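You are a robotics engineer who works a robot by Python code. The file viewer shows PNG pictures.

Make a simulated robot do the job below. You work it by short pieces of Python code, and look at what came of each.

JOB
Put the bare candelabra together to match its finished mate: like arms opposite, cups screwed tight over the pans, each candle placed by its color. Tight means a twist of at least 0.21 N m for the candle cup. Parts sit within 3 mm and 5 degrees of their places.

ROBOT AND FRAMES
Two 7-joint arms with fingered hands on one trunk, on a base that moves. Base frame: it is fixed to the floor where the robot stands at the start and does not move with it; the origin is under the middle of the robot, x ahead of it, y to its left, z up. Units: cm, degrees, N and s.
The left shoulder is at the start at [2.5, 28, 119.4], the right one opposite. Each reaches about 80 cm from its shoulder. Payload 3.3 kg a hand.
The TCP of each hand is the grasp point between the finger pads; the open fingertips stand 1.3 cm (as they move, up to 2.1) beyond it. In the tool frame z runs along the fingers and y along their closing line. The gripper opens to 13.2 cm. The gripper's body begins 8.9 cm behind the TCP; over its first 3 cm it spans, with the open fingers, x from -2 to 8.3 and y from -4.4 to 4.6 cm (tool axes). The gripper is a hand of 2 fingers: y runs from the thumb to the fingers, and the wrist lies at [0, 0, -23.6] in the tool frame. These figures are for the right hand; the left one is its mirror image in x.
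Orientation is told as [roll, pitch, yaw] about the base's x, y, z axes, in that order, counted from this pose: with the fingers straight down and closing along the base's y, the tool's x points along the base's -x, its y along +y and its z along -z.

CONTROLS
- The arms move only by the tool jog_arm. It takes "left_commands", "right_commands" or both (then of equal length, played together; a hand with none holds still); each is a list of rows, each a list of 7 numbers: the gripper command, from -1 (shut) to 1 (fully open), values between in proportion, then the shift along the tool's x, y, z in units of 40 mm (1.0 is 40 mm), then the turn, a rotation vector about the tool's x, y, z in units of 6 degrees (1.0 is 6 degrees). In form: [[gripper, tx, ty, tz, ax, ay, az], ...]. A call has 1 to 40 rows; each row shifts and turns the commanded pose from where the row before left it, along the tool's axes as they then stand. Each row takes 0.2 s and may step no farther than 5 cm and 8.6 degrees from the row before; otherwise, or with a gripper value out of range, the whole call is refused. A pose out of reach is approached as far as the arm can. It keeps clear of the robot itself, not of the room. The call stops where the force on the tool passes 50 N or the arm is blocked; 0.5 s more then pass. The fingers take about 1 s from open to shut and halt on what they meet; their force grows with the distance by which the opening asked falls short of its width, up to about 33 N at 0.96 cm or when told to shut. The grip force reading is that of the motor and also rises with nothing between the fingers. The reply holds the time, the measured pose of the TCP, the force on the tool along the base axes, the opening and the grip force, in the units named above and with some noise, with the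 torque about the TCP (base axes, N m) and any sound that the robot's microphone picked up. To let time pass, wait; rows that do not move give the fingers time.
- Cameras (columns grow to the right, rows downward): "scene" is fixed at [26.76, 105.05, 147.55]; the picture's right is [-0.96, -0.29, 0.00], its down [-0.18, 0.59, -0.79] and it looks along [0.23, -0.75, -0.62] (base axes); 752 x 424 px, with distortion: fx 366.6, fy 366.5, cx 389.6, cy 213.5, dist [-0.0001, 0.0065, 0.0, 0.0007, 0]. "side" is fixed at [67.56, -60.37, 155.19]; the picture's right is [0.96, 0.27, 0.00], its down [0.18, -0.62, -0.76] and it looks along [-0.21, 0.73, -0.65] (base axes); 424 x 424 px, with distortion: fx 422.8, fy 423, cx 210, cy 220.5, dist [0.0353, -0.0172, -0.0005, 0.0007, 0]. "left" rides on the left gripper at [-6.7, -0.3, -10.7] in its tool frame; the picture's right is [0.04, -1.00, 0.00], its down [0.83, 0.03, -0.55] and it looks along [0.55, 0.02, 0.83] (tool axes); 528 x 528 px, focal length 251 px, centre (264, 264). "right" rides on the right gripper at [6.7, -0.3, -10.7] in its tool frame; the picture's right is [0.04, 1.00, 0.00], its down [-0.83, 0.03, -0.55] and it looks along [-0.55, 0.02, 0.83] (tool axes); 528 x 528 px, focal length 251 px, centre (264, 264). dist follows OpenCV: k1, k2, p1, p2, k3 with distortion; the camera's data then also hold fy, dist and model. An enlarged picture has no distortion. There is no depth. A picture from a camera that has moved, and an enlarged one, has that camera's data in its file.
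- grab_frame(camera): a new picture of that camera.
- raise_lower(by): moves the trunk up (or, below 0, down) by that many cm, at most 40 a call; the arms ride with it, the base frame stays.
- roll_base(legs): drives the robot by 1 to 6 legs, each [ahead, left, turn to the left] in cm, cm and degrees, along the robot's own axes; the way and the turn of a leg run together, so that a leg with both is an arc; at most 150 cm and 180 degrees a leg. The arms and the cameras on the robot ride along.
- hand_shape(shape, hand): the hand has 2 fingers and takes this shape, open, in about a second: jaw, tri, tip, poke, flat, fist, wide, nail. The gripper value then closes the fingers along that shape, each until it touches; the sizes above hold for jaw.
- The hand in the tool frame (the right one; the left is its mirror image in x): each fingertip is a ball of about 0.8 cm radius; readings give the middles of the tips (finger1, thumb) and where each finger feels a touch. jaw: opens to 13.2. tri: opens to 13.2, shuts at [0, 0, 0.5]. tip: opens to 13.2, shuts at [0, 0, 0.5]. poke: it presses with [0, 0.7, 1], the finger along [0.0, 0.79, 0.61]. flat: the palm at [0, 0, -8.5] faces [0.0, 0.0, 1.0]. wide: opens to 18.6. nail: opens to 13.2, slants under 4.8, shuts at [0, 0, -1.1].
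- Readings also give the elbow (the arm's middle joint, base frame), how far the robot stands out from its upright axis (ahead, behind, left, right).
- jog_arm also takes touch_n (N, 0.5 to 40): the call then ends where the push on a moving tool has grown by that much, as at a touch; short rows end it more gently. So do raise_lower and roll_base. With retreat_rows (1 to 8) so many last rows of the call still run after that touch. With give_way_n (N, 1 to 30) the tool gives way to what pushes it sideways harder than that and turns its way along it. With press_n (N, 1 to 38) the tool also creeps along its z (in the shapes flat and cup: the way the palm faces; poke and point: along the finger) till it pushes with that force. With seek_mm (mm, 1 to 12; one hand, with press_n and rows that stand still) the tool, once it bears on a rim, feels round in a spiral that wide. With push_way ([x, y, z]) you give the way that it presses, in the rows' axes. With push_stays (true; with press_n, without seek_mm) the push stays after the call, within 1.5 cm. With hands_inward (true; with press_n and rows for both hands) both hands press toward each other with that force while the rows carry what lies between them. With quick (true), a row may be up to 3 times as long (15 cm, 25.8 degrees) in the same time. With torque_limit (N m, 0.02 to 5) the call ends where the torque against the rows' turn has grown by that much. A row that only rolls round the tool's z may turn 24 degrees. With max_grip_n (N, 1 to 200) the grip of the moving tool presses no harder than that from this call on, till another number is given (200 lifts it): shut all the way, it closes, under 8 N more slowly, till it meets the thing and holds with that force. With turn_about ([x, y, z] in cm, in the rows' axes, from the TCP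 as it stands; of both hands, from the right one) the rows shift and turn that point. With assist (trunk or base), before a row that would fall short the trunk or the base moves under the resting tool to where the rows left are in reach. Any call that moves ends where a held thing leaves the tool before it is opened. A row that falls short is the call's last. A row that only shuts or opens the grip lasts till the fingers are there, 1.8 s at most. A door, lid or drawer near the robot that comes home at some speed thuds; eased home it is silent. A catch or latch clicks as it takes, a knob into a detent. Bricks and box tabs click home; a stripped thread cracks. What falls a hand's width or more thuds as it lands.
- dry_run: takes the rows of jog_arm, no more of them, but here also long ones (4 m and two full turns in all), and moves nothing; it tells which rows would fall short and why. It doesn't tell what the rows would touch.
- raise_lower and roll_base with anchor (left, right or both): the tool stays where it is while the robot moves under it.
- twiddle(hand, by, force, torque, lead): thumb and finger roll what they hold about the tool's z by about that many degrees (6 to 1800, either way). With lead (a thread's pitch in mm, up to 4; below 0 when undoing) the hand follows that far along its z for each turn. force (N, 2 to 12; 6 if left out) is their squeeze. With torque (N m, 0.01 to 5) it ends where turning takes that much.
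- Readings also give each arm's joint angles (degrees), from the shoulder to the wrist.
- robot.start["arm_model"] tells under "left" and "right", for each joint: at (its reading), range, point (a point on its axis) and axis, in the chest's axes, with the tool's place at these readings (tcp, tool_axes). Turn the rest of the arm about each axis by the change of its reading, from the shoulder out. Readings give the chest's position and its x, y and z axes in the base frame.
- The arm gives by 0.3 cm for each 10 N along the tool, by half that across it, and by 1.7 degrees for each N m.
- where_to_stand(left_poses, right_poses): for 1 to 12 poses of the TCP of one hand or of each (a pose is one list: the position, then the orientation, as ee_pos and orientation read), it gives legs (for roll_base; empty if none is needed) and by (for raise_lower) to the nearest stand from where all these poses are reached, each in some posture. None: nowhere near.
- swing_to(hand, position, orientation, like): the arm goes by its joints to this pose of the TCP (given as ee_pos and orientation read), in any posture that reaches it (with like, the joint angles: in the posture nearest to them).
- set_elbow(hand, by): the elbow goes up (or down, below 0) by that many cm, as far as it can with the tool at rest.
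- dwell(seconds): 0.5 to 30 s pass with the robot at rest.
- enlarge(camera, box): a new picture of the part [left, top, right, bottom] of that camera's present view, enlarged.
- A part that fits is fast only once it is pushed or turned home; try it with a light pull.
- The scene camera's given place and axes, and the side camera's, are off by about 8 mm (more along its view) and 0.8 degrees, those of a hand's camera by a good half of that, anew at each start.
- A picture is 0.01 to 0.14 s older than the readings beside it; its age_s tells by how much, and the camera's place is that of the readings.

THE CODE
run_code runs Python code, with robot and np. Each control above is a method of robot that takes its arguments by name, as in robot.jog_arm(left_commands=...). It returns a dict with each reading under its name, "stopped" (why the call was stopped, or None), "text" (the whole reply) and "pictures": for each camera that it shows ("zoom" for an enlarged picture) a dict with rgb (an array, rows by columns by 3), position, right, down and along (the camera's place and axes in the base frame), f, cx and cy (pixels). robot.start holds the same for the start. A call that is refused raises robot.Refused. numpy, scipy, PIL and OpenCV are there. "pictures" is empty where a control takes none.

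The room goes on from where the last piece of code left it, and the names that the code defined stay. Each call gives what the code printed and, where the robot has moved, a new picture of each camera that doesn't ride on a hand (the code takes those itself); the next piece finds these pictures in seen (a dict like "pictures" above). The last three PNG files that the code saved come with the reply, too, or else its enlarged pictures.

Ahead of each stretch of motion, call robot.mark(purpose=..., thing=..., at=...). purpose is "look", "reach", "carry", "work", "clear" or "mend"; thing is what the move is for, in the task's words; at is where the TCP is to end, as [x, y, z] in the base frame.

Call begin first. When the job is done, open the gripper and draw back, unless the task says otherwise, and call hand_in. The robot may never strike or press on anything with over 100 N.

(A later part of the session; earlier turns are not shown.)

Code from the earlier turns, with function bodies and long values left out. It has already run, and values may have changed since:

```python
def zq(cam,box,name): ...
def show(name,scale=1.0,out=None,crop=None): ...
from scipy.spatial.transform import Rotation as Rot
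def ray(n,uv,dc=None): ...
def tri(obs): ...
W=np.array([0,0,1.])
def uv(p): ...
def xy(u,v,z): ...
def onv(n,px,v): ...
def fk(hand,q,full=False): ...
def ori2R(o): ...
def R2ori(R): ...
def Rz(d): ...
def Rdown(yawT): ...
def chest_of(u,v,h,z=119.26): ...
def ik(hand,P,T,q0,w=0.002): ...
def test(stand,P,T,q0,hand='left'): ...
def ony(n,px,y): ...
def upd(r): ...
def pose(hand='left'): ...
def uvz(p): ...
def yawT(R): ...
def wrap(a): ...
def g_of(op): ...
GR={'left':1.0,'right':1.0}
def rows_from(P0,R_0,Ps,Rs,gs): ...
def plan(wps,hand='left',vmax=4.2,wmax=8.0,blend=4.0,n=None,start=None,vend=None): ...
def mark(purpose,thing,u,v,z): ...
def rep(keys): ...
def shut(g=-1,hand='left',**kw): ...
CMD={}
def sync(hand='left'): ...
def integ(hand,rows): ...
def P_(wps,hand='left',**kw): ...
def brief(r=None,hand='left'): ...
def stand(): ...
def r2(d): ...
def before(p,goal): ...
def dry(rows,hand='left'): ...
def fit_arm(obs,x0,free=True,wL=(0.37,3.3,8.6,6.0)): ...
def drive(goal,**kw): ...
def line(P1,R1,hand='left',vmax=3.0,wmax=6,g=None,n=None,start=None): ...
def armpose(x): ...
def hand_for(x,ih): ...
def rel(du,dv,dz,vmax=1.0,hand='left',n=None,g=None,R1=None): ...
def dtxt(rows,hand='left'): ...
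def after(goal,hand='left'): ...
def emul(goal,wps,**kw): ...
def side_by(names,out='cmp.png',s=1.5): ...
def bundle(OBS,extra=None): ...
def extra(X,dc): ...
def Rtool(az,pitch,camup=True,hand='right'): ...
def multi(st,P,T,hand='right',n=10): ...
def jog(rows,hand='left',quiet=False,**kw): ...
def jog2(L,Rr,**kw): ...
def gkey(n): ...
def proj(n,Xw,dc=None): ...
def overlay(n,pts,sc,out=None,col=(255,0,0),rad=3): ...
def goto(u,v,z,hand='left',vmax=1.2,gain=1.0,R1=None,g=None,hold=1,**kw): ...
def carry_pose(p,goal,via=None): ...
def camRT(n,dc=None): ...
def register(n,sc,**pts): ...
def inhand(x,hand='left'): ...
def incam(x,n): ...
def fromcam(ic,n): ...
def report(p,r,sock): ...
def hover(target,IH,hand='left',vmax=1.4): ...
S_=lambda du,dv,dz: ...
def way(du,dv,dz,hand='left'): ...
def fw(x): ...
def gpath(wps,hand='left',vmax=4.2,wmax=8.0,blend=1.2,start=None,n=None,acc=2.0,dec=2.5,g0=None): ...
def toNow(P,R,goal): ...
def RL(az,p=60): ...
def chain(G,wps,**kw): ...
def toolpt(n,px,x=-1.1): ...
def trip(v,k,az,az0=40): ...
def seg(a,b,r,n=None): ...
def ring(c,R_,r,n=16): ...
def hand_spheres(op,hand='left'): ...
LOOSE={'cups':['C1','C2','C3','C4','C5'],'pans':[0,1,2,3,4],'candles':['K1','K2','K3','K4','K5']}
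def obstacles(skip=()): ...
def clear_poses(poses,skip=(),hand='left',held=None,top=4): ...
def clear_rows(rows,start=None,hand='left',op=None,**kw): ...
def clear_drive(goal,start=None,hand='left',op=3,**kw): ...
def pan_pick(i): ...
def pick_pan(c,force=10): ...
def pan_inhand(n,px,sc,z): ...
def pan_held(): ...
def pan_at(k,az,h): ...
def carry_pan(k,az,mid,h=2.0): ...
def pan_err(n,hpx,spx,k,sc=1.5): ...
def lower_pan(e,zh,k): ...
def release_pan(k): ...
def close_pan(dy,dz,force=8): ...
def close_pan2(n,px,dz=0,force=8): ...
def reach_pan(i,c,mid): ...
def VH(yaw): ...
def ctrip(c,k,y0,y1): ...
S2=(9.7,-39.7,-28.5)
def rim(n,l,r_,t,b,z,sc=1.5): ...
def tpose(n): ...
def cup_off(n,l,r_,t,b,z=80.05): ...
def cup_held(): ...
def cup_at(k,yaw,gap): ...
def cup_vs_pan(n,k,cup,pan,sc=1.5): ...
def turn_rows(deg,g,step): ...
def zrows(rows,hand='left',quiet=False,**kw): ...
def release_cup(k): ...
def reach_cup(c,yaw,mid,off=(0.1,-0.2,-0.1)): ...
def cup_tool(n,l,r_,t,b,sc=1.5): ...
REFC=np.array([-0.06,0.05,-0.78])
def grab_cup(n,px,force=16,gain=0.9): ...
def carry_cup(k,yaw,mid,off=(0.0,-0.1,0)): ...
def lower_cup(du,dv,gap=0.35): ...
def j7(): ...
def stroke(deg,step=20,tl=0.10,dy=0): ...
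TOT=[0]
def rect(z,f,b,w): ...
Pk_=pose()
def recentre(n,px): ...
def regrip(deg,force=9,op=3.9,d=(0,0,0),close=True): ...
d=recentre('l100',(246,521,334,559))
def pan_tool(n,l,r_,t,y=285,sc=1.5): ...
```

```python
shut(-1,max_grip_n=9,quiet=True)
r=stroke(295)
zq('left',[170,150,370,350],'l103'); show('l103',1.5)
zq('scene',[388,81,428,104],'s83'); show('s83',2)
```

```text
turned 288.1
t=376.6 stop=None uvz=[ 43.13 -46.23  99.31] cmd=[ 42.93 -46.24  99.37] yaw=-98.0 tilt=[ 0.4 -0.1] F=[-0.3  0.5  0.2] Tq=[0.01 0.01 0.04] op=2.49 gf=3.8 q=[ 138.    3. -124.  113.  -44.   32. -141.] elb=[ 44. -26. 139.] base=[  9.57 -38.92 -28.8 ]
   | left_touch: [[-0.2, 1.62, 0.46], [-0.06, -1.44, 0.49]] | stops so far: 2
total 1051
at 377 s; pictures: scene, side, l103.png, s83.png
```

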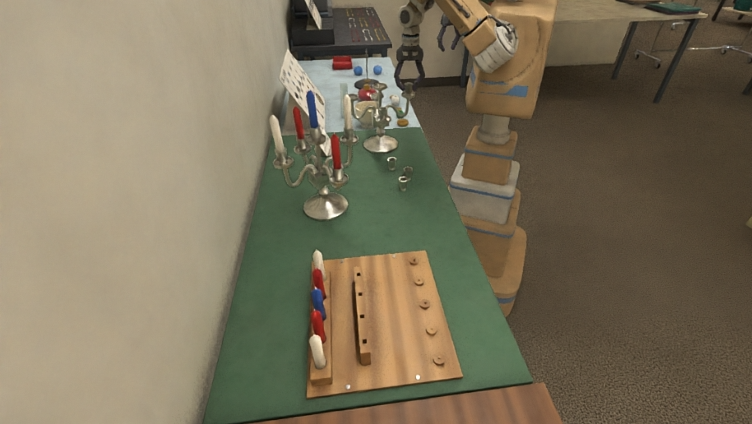

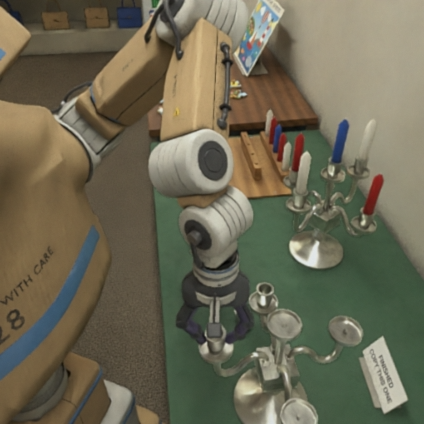

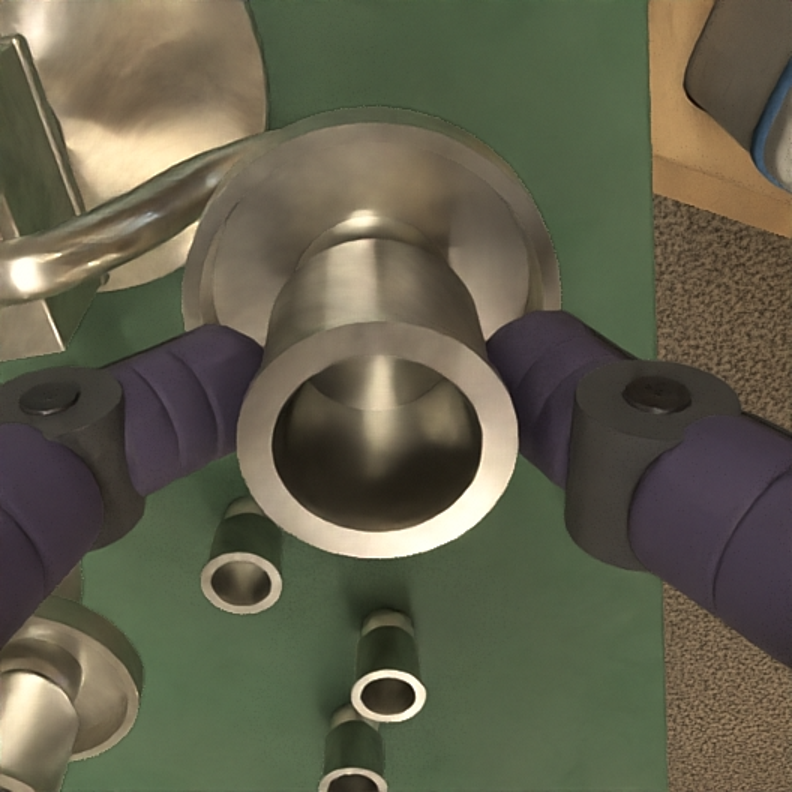

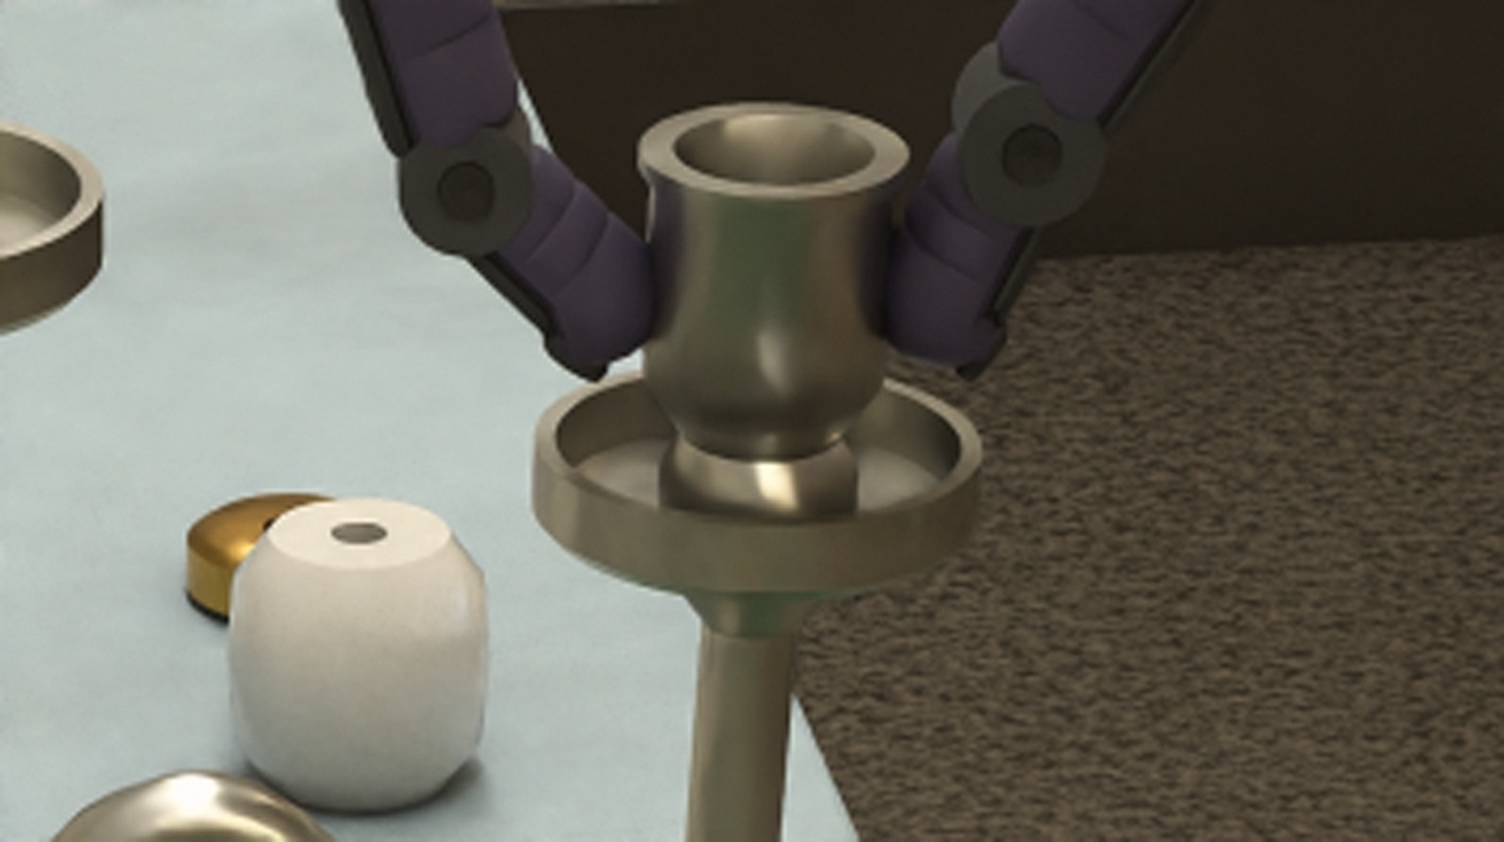

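```python
def tighten(maxdeg=150,step=4.0,tl=0.29):
    y0=yawT(pose()[1]); n=min(40,int(maxdeg/step)); rows=[[-1,0,0,0,0,0,step/6]]*n
    t=dtxt(rows)
    if not t.startswith('every'): print(t); return None
    r=zrows(rows,torque_limit=tl); got=(y0-yawT(pose()[1]))%360; TOT[0]+=got; print('turned',round(got),'total',round(TOT[0])); return r
mark('work','cup 2: tighten',43.1,-46.25,99.4)
regrip(180,force=24,d=(0,0.03,0.12),close=False); shut(-1,max_grip_n=24)
r=tighten(140)
zq('left',[170,150,370,350],'l104'); show('l104',1.5)
zq('scene',[388,81,428,104],'s84'); show('s84',2)
```

```text
t=380.2 stop=None uvz=[ 42.92 -46.33  99.19] cmd=[ 42.93 -46.21  99.49] yaw=82.1 tilt=[0.2 0.3] F=[-0.5 -0.1  0. ] Tq=[ 0.    0.   -0.02] op=3.9 gf=0.0 q=[ 124.    8. -106.  110.  -68.   27.   33.] elb=[ 48. -26. 135.] base=[  9.57 -38.92 -28.8 ]
   | stops so far: 2
t=381.7 stop=None uvz=[ 42.9  -46.25  99.27] cmd=[ 42.93 -46.21  99.49] yaw=81.9 tilt=[0.3 0.2] F=[ 2.3  1.4 -0.4] Tq=[ 0.02 -0.01  0.04] op=2.48 gf=15.8 q=[ 124.    8. -106.  110.  -68.   27.   33.] elb=[ 48. -26. 135.] base=[  9.57 -38.92 -28.8 ]
   | left_mean force: [0.46, 0.48, 0.08] | left_touch: [[0.08, 1.51, 0.48], [0.09, -1.47, 0.49]] | right_mean force: [0.05, 0.25, -0.05] | stops so far: 2
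turned 104.1
t=390.3 stop=stopped in row 28 (left hand): the torque grew by the amount asked; the commanded pose is now the measured one uvz=[ 42.98 -46.12  99.28] cmd=[ 42.93 -46.21  99.5 ] yaw=-25.3 tilt=[0.6 0.1] F=[ 0.9  1.1 -0.3] Tq=[ 0.01 -0.02  0.23] op=2.44 gf=24.2 q=[ 132.    6. -116.  112.  -55.   30.  -71.] elb=[ 46. -26. 138.] base=[  9.57 -38.92 -28.8 ]
   | left_touch: [[-0.04, 1.51, 0.49], [-0.06, -1.44, 0.5]] | stops so far: 2 | stopped in row 28 (left hand): the torque grew by the amount asked; the commanded pose is now the measured one
turned 107 total 1159
at 390 s; pictures: scene, side, l104.png, s84.png
```

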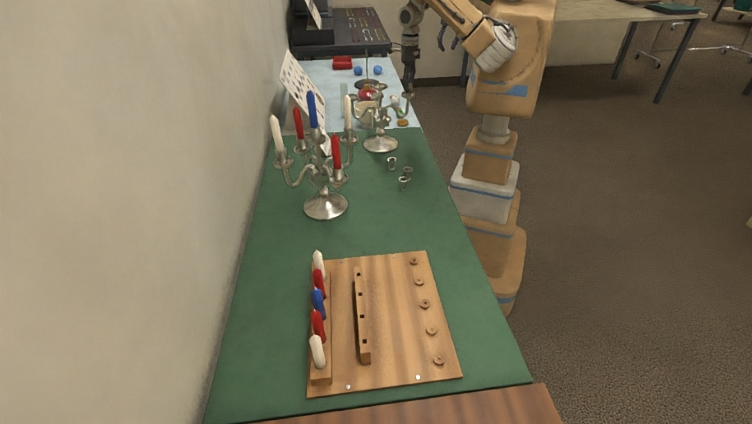

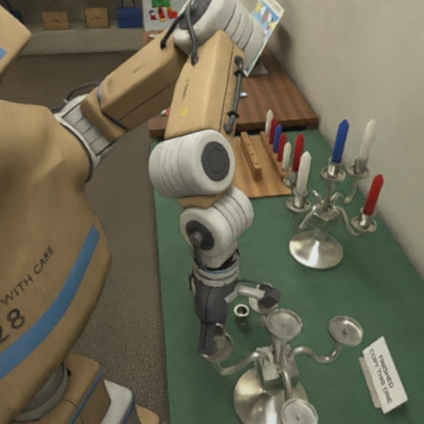

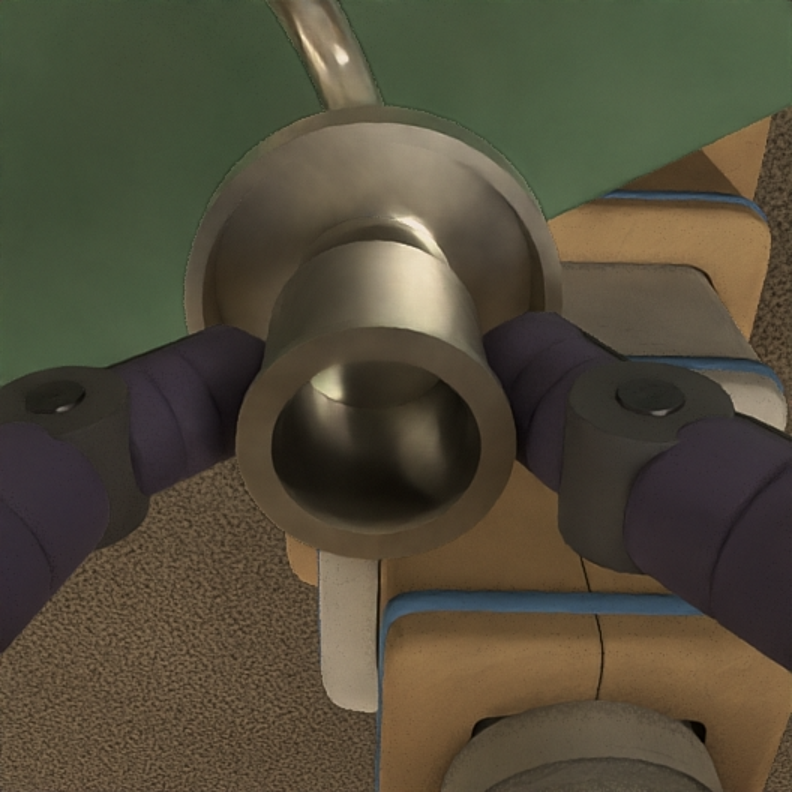

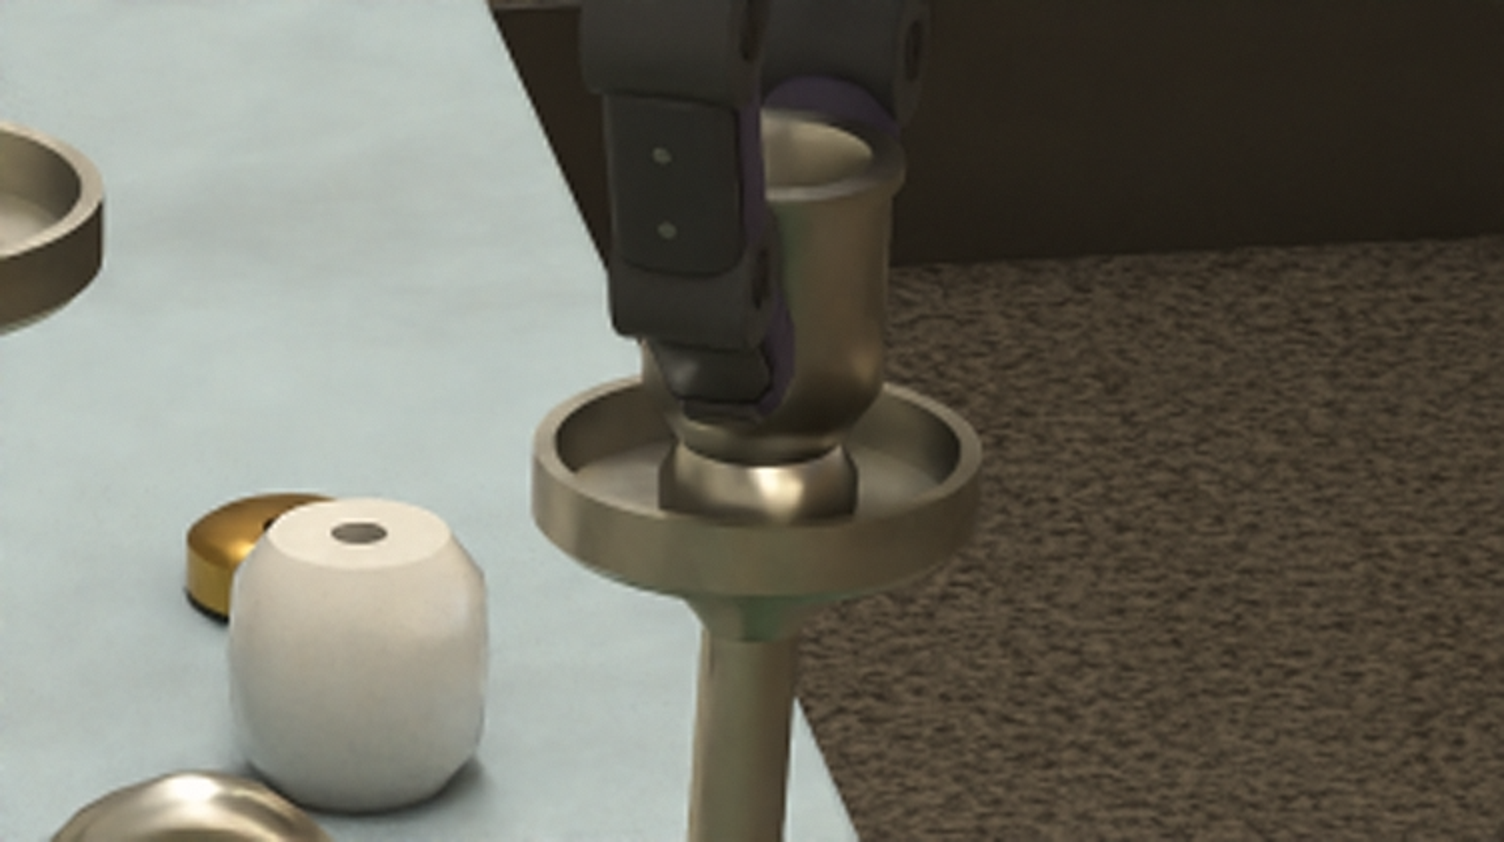

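```python
r=zrows([[-1,0,0,0,0,0,0.35]]*2,torque_limit=0.13)
```

```text
turned 3.7
t=391.1 stop=None uvz=[ 43.03 -46.13  99.24] cmd=[ 42.93 -46.21  99.5 ] yaw=-29.3 tilt=[0.4 0. ] F=[1.1 3.1 0.4] Tq=[ 0.   -0.02  0.34] op=2.44 gf=24.1 q=[ 132.    6. -117.  112.  -55.   30.  -75.] elb=[ 46. -26. 138.] base=[  9.57 -38.92 -28.7 ]
   | left_touch: [[-0.04, 1.51, 0.5], [0.16, -1.39, 0.32]] | stops so far: 2
at 391 s; pictures: scene, side
```

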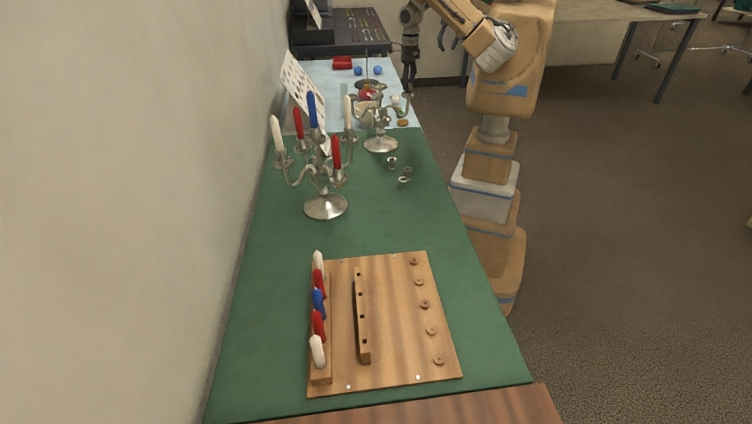

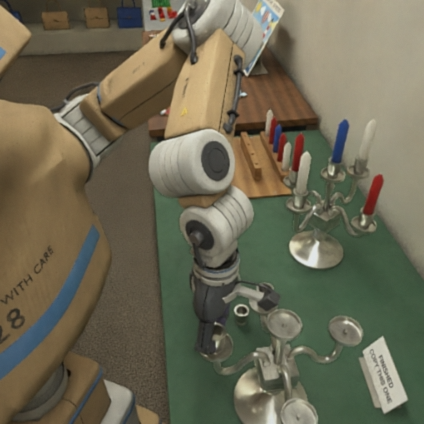

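```python
release_cup('front')
rows,Pt=reach_cup('C3',66,[(47,-30,99,10)],off=(0,0,0.05))
mark('reach','cup 3',*uvz(Pt))
if dry(rows):
    jog(rows); zq('left',[170,150,370,350],'l105'); show('l105',1.5)
    zq('scene',[335,70,425,130],'s85'); show('s85',1.5)
```

```text
19 [('C3', -0.4), ('top_front', 0.4), ('tube_front', 3.6), ('C4', 4.2)]
t=397.4 stop=None uvz=[ 49.72 -14.45  79.55] cmd=[ 49.66 -14.54  79.38] yaw=66.1 tilt=[0.3 0.2] F=[-0.4 -0.4  0.3] Tq=[-0.02 -0.    0.01] op=5.02 gf=0.1 q=[  94.   74. -121.  128.  -66.  -17.  -36.] elb=[ 47.   3. 118.] base=[  9.57 -38.92 -28.8 ]
   | stops so far: 2
at 397 s; pictures: scene, side, l105.png, s85.png
```

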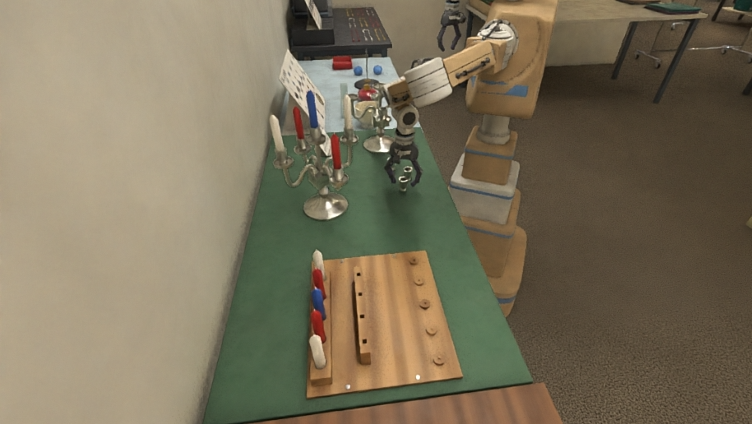

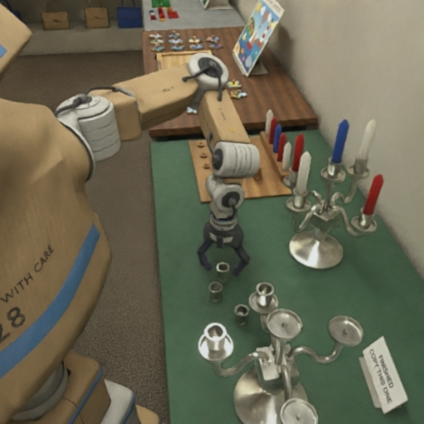

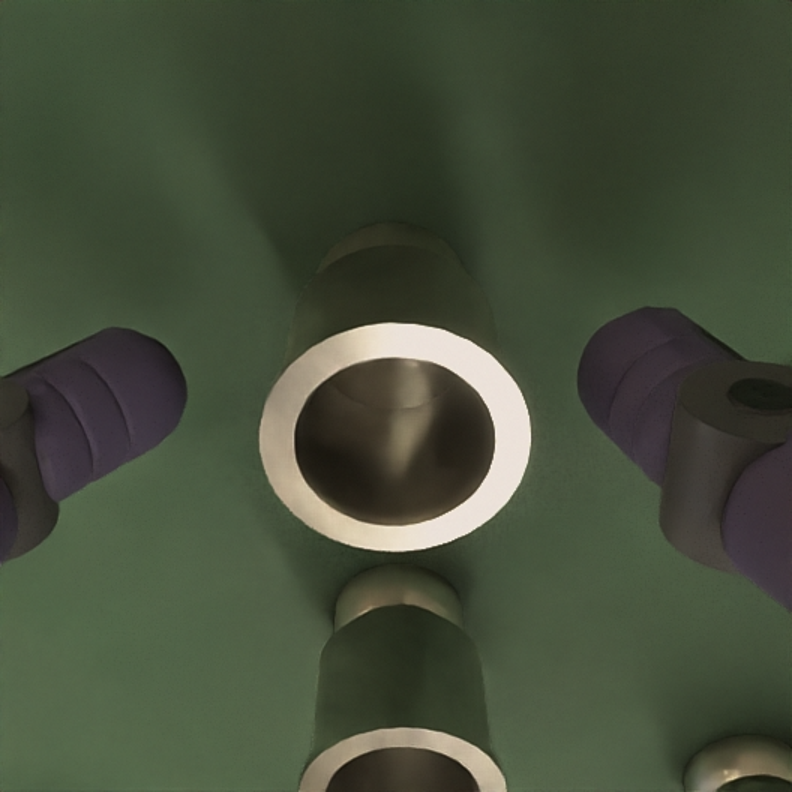

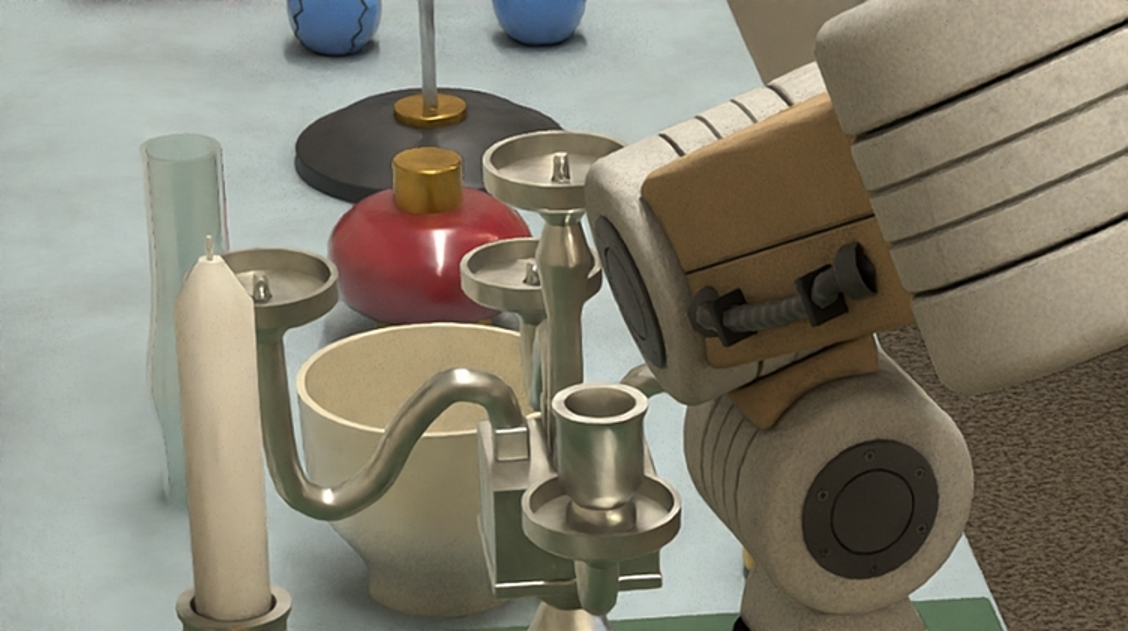

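```python
def clear_rows(rows,start=None,hand='left',op=None,**kw):
    P,R=start or CMD[hand]; poses=[]
    for r in rows:
        for s in (1/3,2/3,1):
            poses.append((P+R@np.array(r[1:4])*4*s,R@Rot.from_rotvec(np.radians(np.array(r[4:7])*6*s)).as_matrix(),op if op is not None else (r[0]+1)*6.6))
        P,R=poses[-1][:2]
    global MINC
    out=clear_poses(poses,hand=hand,**kw); MINC=out[0][1]; return out
r=grab_cup('l105',(259,531,323,552),gain=0.85)
zq('left',[170,150,370,350],'l106'); show('l106',1.5)
LOOSE['cups'].remove('C3'); CUP=REFC.copy()
rows,Pt=carry_cup('back',200,[(54,-24,99,115),(61.5,-35,103.5,165)],off=(0,-0.05,0)); print(dtxt(rows))
```

```text
offset in tool [ 0.22 -0.19  0.16]
t=399.2 stop=None uvz=[ 49.65 -14.63  79.42] cmd=[ 49.72 -14.77  79.38] yaw=66.0 tilt=[0.3 0.2] F=[-0.7  0.9 -0.6] Tq=[ 0.    0.   -0.01] op=2.52 gf=16.3 q=[  94.   74. -121.  128.  -66.  -17.  -35.] elb=[ 48.   4. 119.] base=[  9.57 -38.92 -28.8 ]
   | left_mean force: [-0.03, -0.18, 0.25] | left_touch: [[0.0, 1.48, 0.41], [0.06, -1.45, 0.38]] | right_mean force: [-0.04, 0.24, 0.01] | stops so far: 2
23 [('tube_back', 1.8), ('C4', 3.2), ('top_left', 5.5), ('top_centre', 6.3)]
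every row is in reach
at 399 s; pictures: scene, side, l106.png
```

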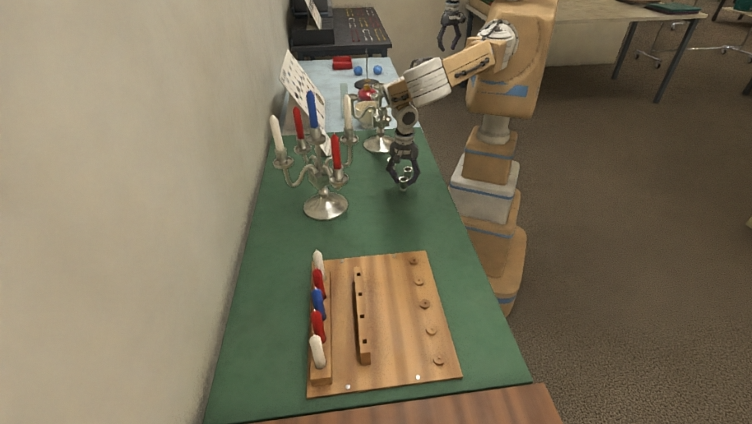

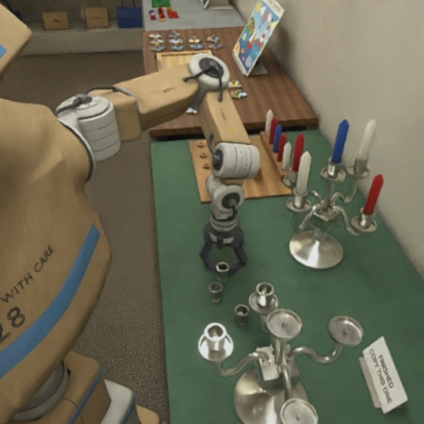

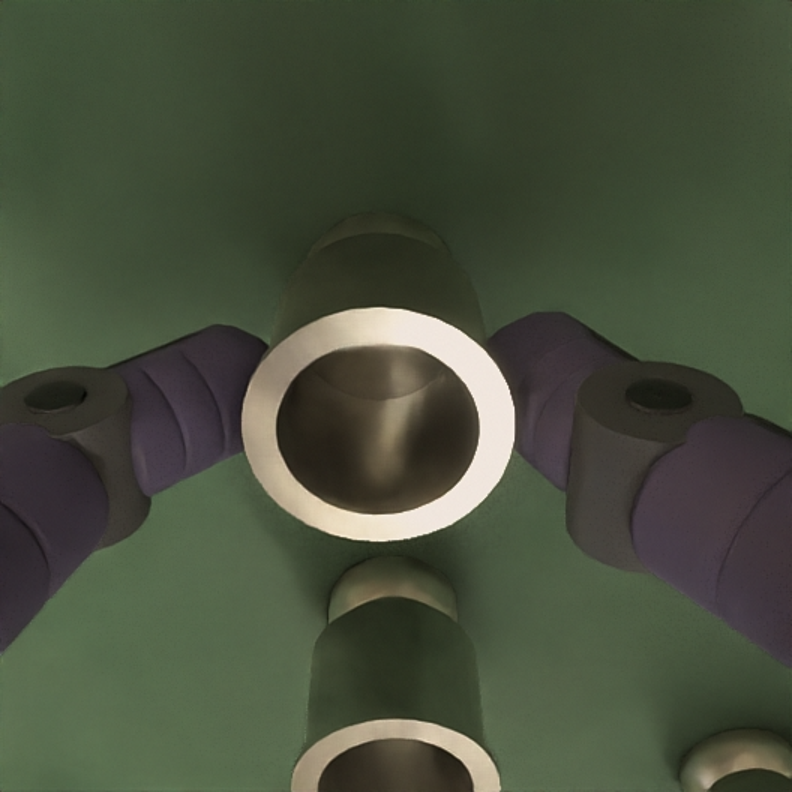

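```python
mark('carry','cup 3',*uvz(Pt-W*1.2))
r=jog(rows)
zq('left',[170,150,370,350],'l107'); show('l107',1.5)
zq('scene',[333,85,373,108],'s86'); show('s86',2)
zq('side',[315,295,375,355],'d86'); show('d86',2)
```

```text
t=404.9 stop=None uvz=[ 64.21 -46.46 101.2 ] cmd=[ 64.2  -46.39 101.04] yaw=-159.8 tilt=[ 0.1 -0.3] F=[-0.3  0.7 -1. ] Tq=[ 0.01 -0.01  0.01] op=2.49 gf=16.5 q=[ 119.   -1. -137.   51.  -71.   50.   97.] elb=[ 48. -30. 131.] base=[  9.57 -38.92 -28.8 ]
   | left_touch: [[-0.1, 1.5, 0.47], [0.19, -1.47, 0.39]] | stops so far: 2
at 405 s; pictures: scene, side, l107.png, s86.png, d86.png
```

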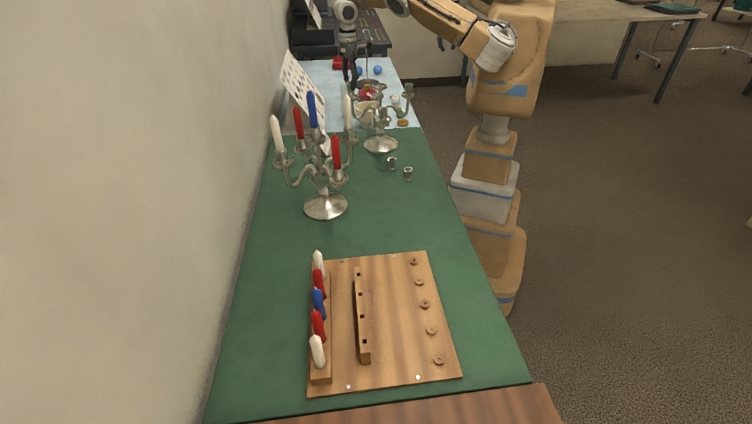

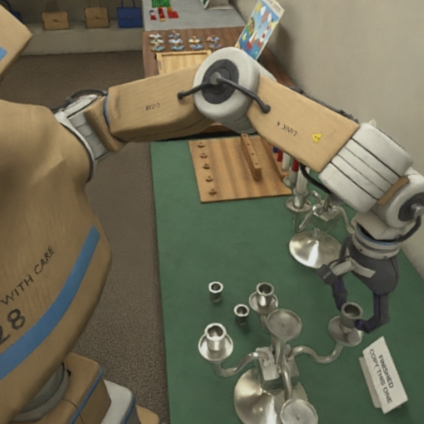

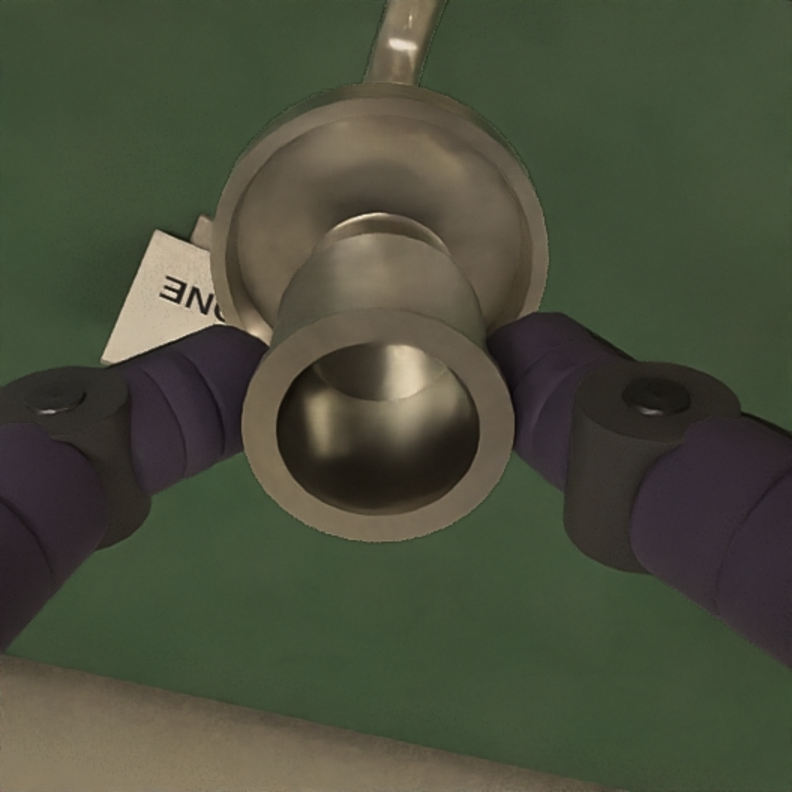

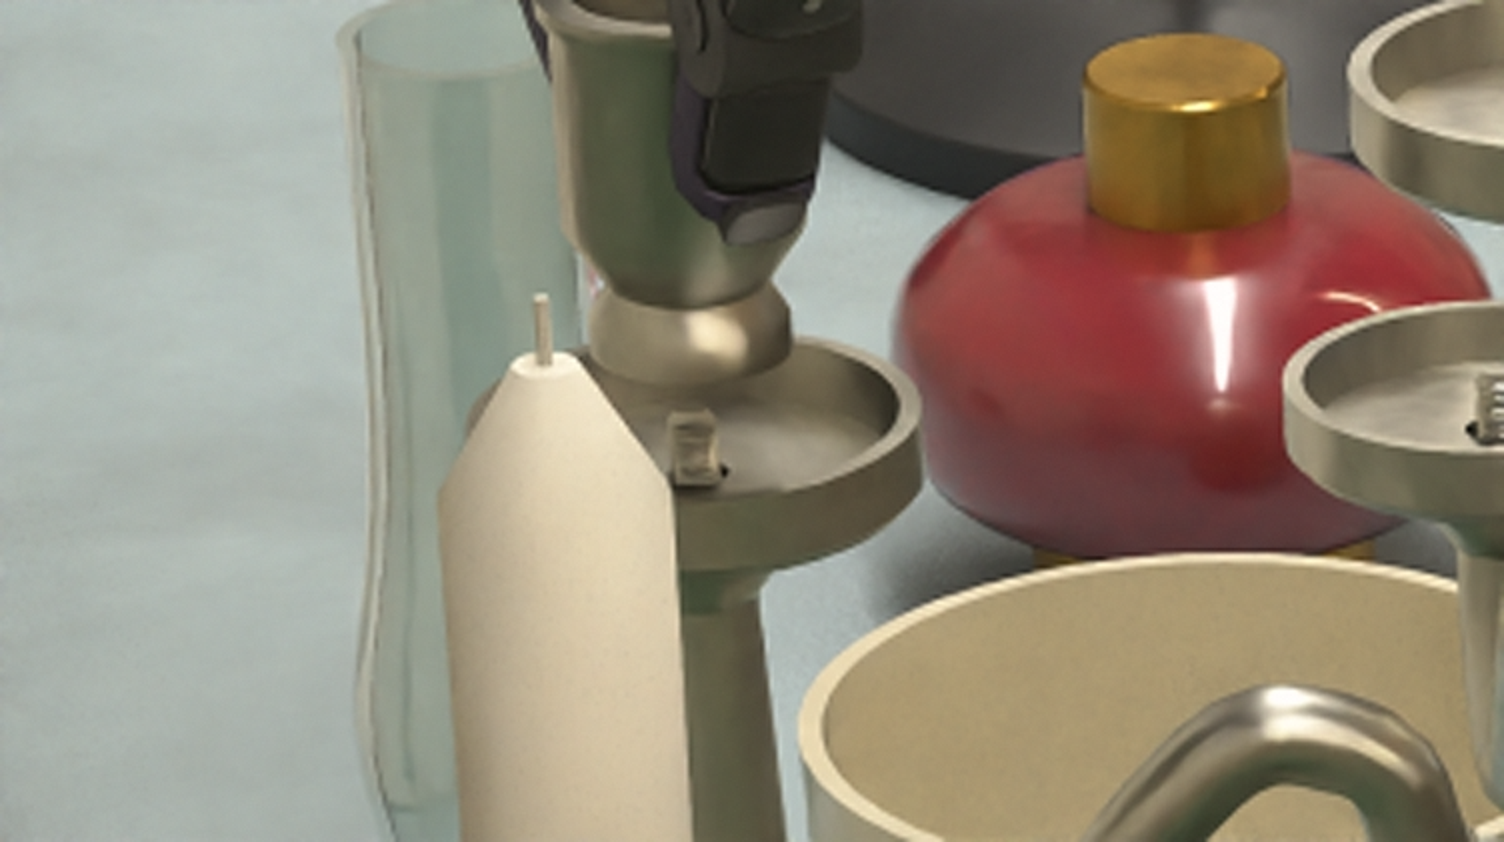

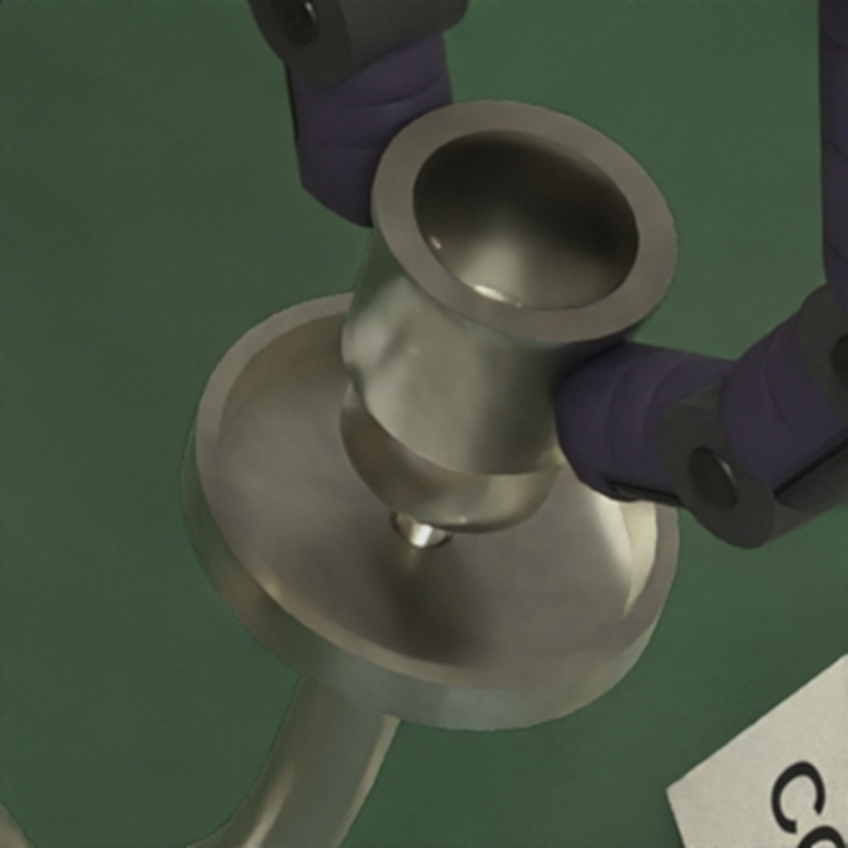

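```python
CUP=cup_tool('l107',242,515,308,542); print(CUP.round(2))
e=cup_vs_pan('l107','back',(242,515,308,542),[(210,250),(549,245),(378,97)])
mark('work','cup 3 onto the back stud',64.25,-46.45,99.4)
def lower_cup(du,dv,gap=0.35):
    P,R=CMD['left']; z0=pose()[0][2]; n=max(4,int((gap+0.5)/0.24)+1)
    hs=list(np.linspace(0,gap+0.5,n+1)[1:])+[gap+0.5+0.1*i for i in range(1,5)]
    Ps=[P+xy(du,dv,-h) for h in hs]
    r=jog(rows_from(P,R,Ps,[R]*len(Ps),[-1]*len(Ps)),touch_n=2.0); print('sank',round(z0-pose()[0][2],2)); return r
lower_cup(0.035,float(np.clip(e[1],-0.1,0.1)),gap=0.83)
zq('left',[170,150,370,350],'l108'); show('l108',1.5)
zq('scene',[333,85,373,108],'s87'); show('s87',2)
```

```text
[-0.01  0.05 -0.6 ]
rim centre [ 64.33 -46.47 101.67] dia 3.2 3.26
cup in tool [-0.    0.06 -0.6 ] pan dia 5.39 pan centre [ 64.42 -46.39  96.6 ] foot [ 64.34 -46.46  97.42] pan-foot [0.08 0.07 0.  ] gap 0.55
t=406.9 stop=stopped in row 7 (left hand): the force on the tool changed by as much as was asked; the commanded pose now lies on the row's line, as far along as the tool got uvz=[ 64.37 -46.2   99.93] cmd=[ 64.23 -46.32  99.93] yaw=-159.8 tilt=[ 0.1 -0.2] F=[ 1.  -0.5  0.2] Tq=[-0.03  0.    0.01] op=2.5 gf=16.1 q=[ 118.    0. -135.   52.  -71.   48.   98.] elb=[ 48. -30. 131.] base=[  9.57 -38.92 -28.8 ]
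   | left_touch: [[-0.12, 1.51, 0.5], [0.04, -1.51, 0.46]] | stops so far: 2 | stopped in row 7 (left hand): the force on the tool changed by as much as was asked; the commanded pose now lies on the row's line, as far along as the tool got
sank 1.27
at 407 s; pictures: scene, side, l108.png, s87.png
```

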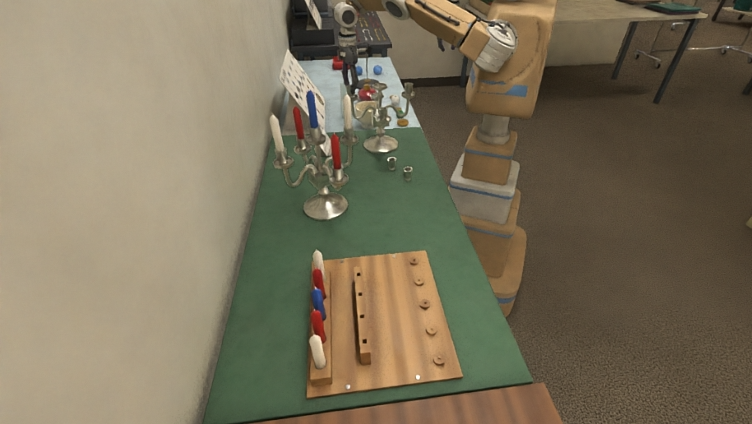

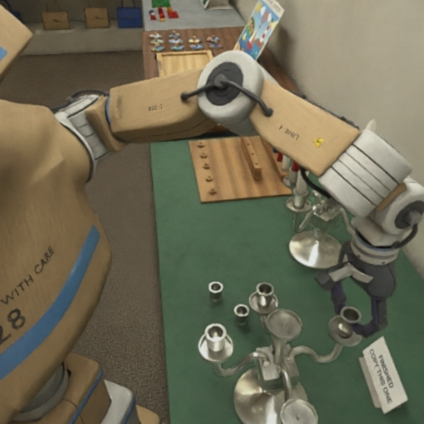

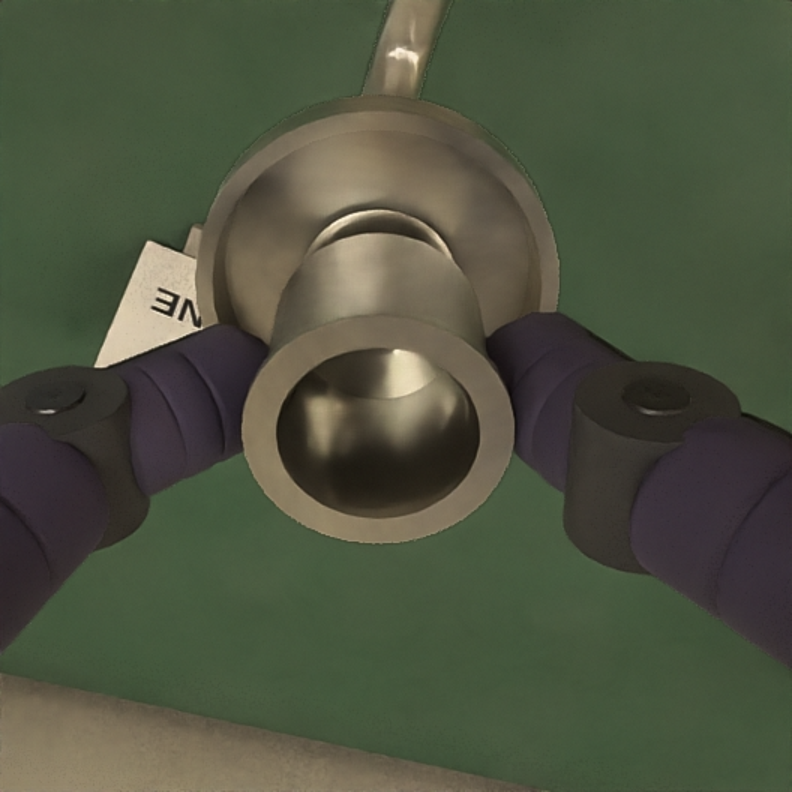

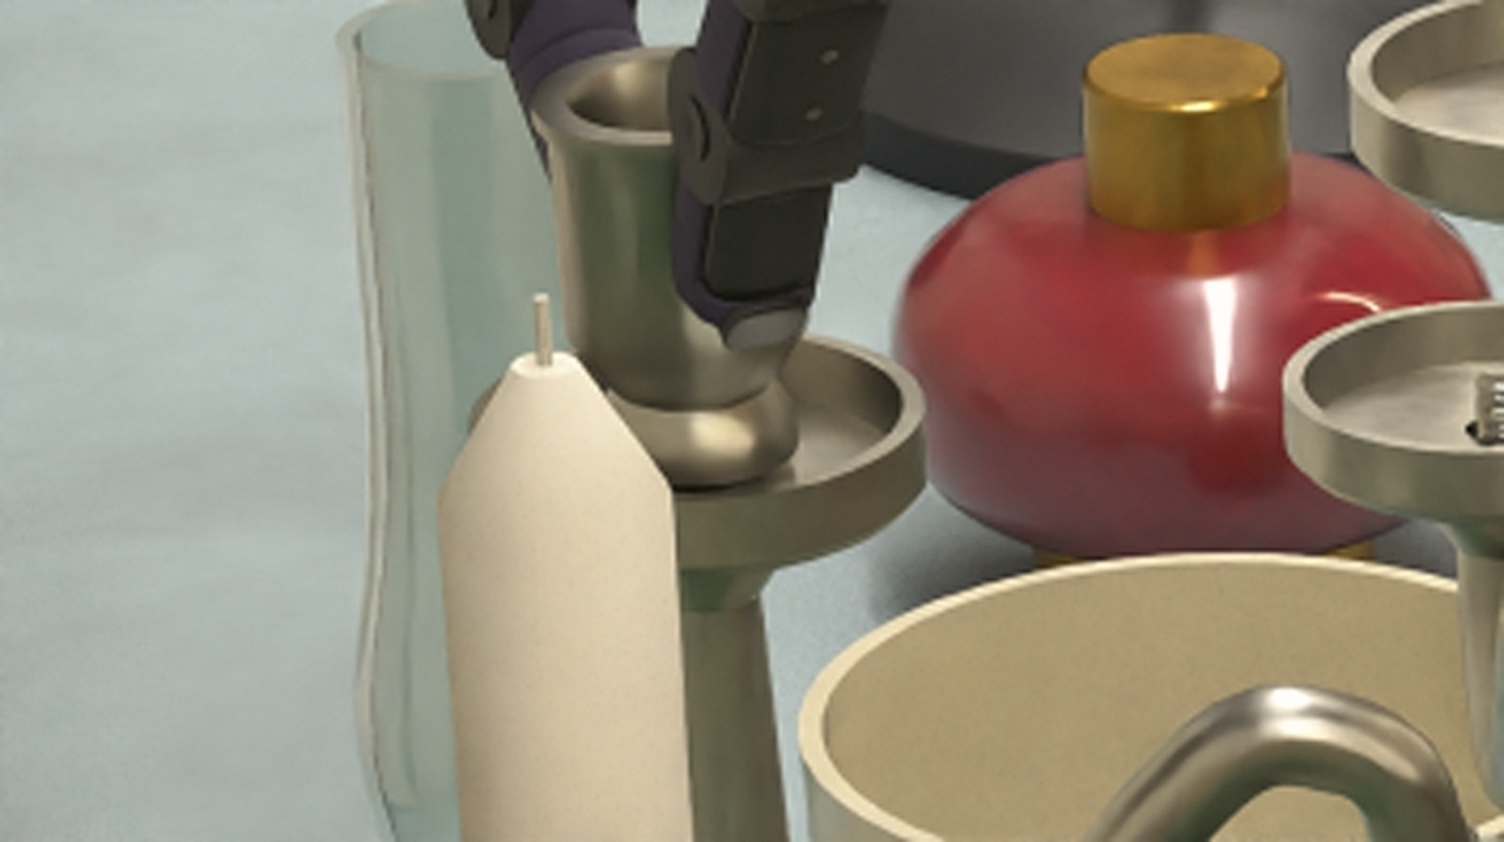

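```python
TOT=[0]
mark('work','cup 3: screw it down',64.3,-46.3,99.5)
jog(rel(-0.08,-0.03,0,n=1),quiet=True)
r=stroke(255)
if r and not r['stopped']:
    regrip(305,d=(0,0,-0.05),close=False)
zq('left',[170,150,370,350],'l109'); show('l109',1.5)
zq('scene',[333,85,373,108],'s88'); show('s88',2)
```

```text
turned 239.0
t=410.5 stop=None uvz=[ 64.13 -46.17  99.92] cmd=[ 64.15 -46.35  99.98] yaw=-55.1 tilt=[ 0.2 -0.2] F=[1.9 0.7 0.5] Tq=[ 0.01 -0.01  0.03] op=2.53 gf=9.0 q=[ 124.   -0. -147.   63.  -50.   53. -141.] elb=[ 47. -29. 134.] base=[  9.57 -38.92 -28.8 ]
   | left_touch: [[-0.13, 1.51, 0.43], [0.13, -1.51, 0.4]] | stops so far: 2
total 255
t=415.0 stop=None uvz=[ 64.18 -46.23  99.72] cmd=[ 64.15 -46.35  99.93] yaw=-109.8 tilt=[ 0.3 -0.1] F=[-0.3  1.  -0.2] Tq=[-0.01 -0.04 -0.02] op=3.94 gf=0.1 q=[ 117.    0. -132.   50.  -75.   46.  145.] elb=[ 48. -30. 130.] base=[  9.57 -38.92 -28.8 ]
   | stops so far: 2
at 415 s; pictures: scene, side, l109.png, s88.png
```

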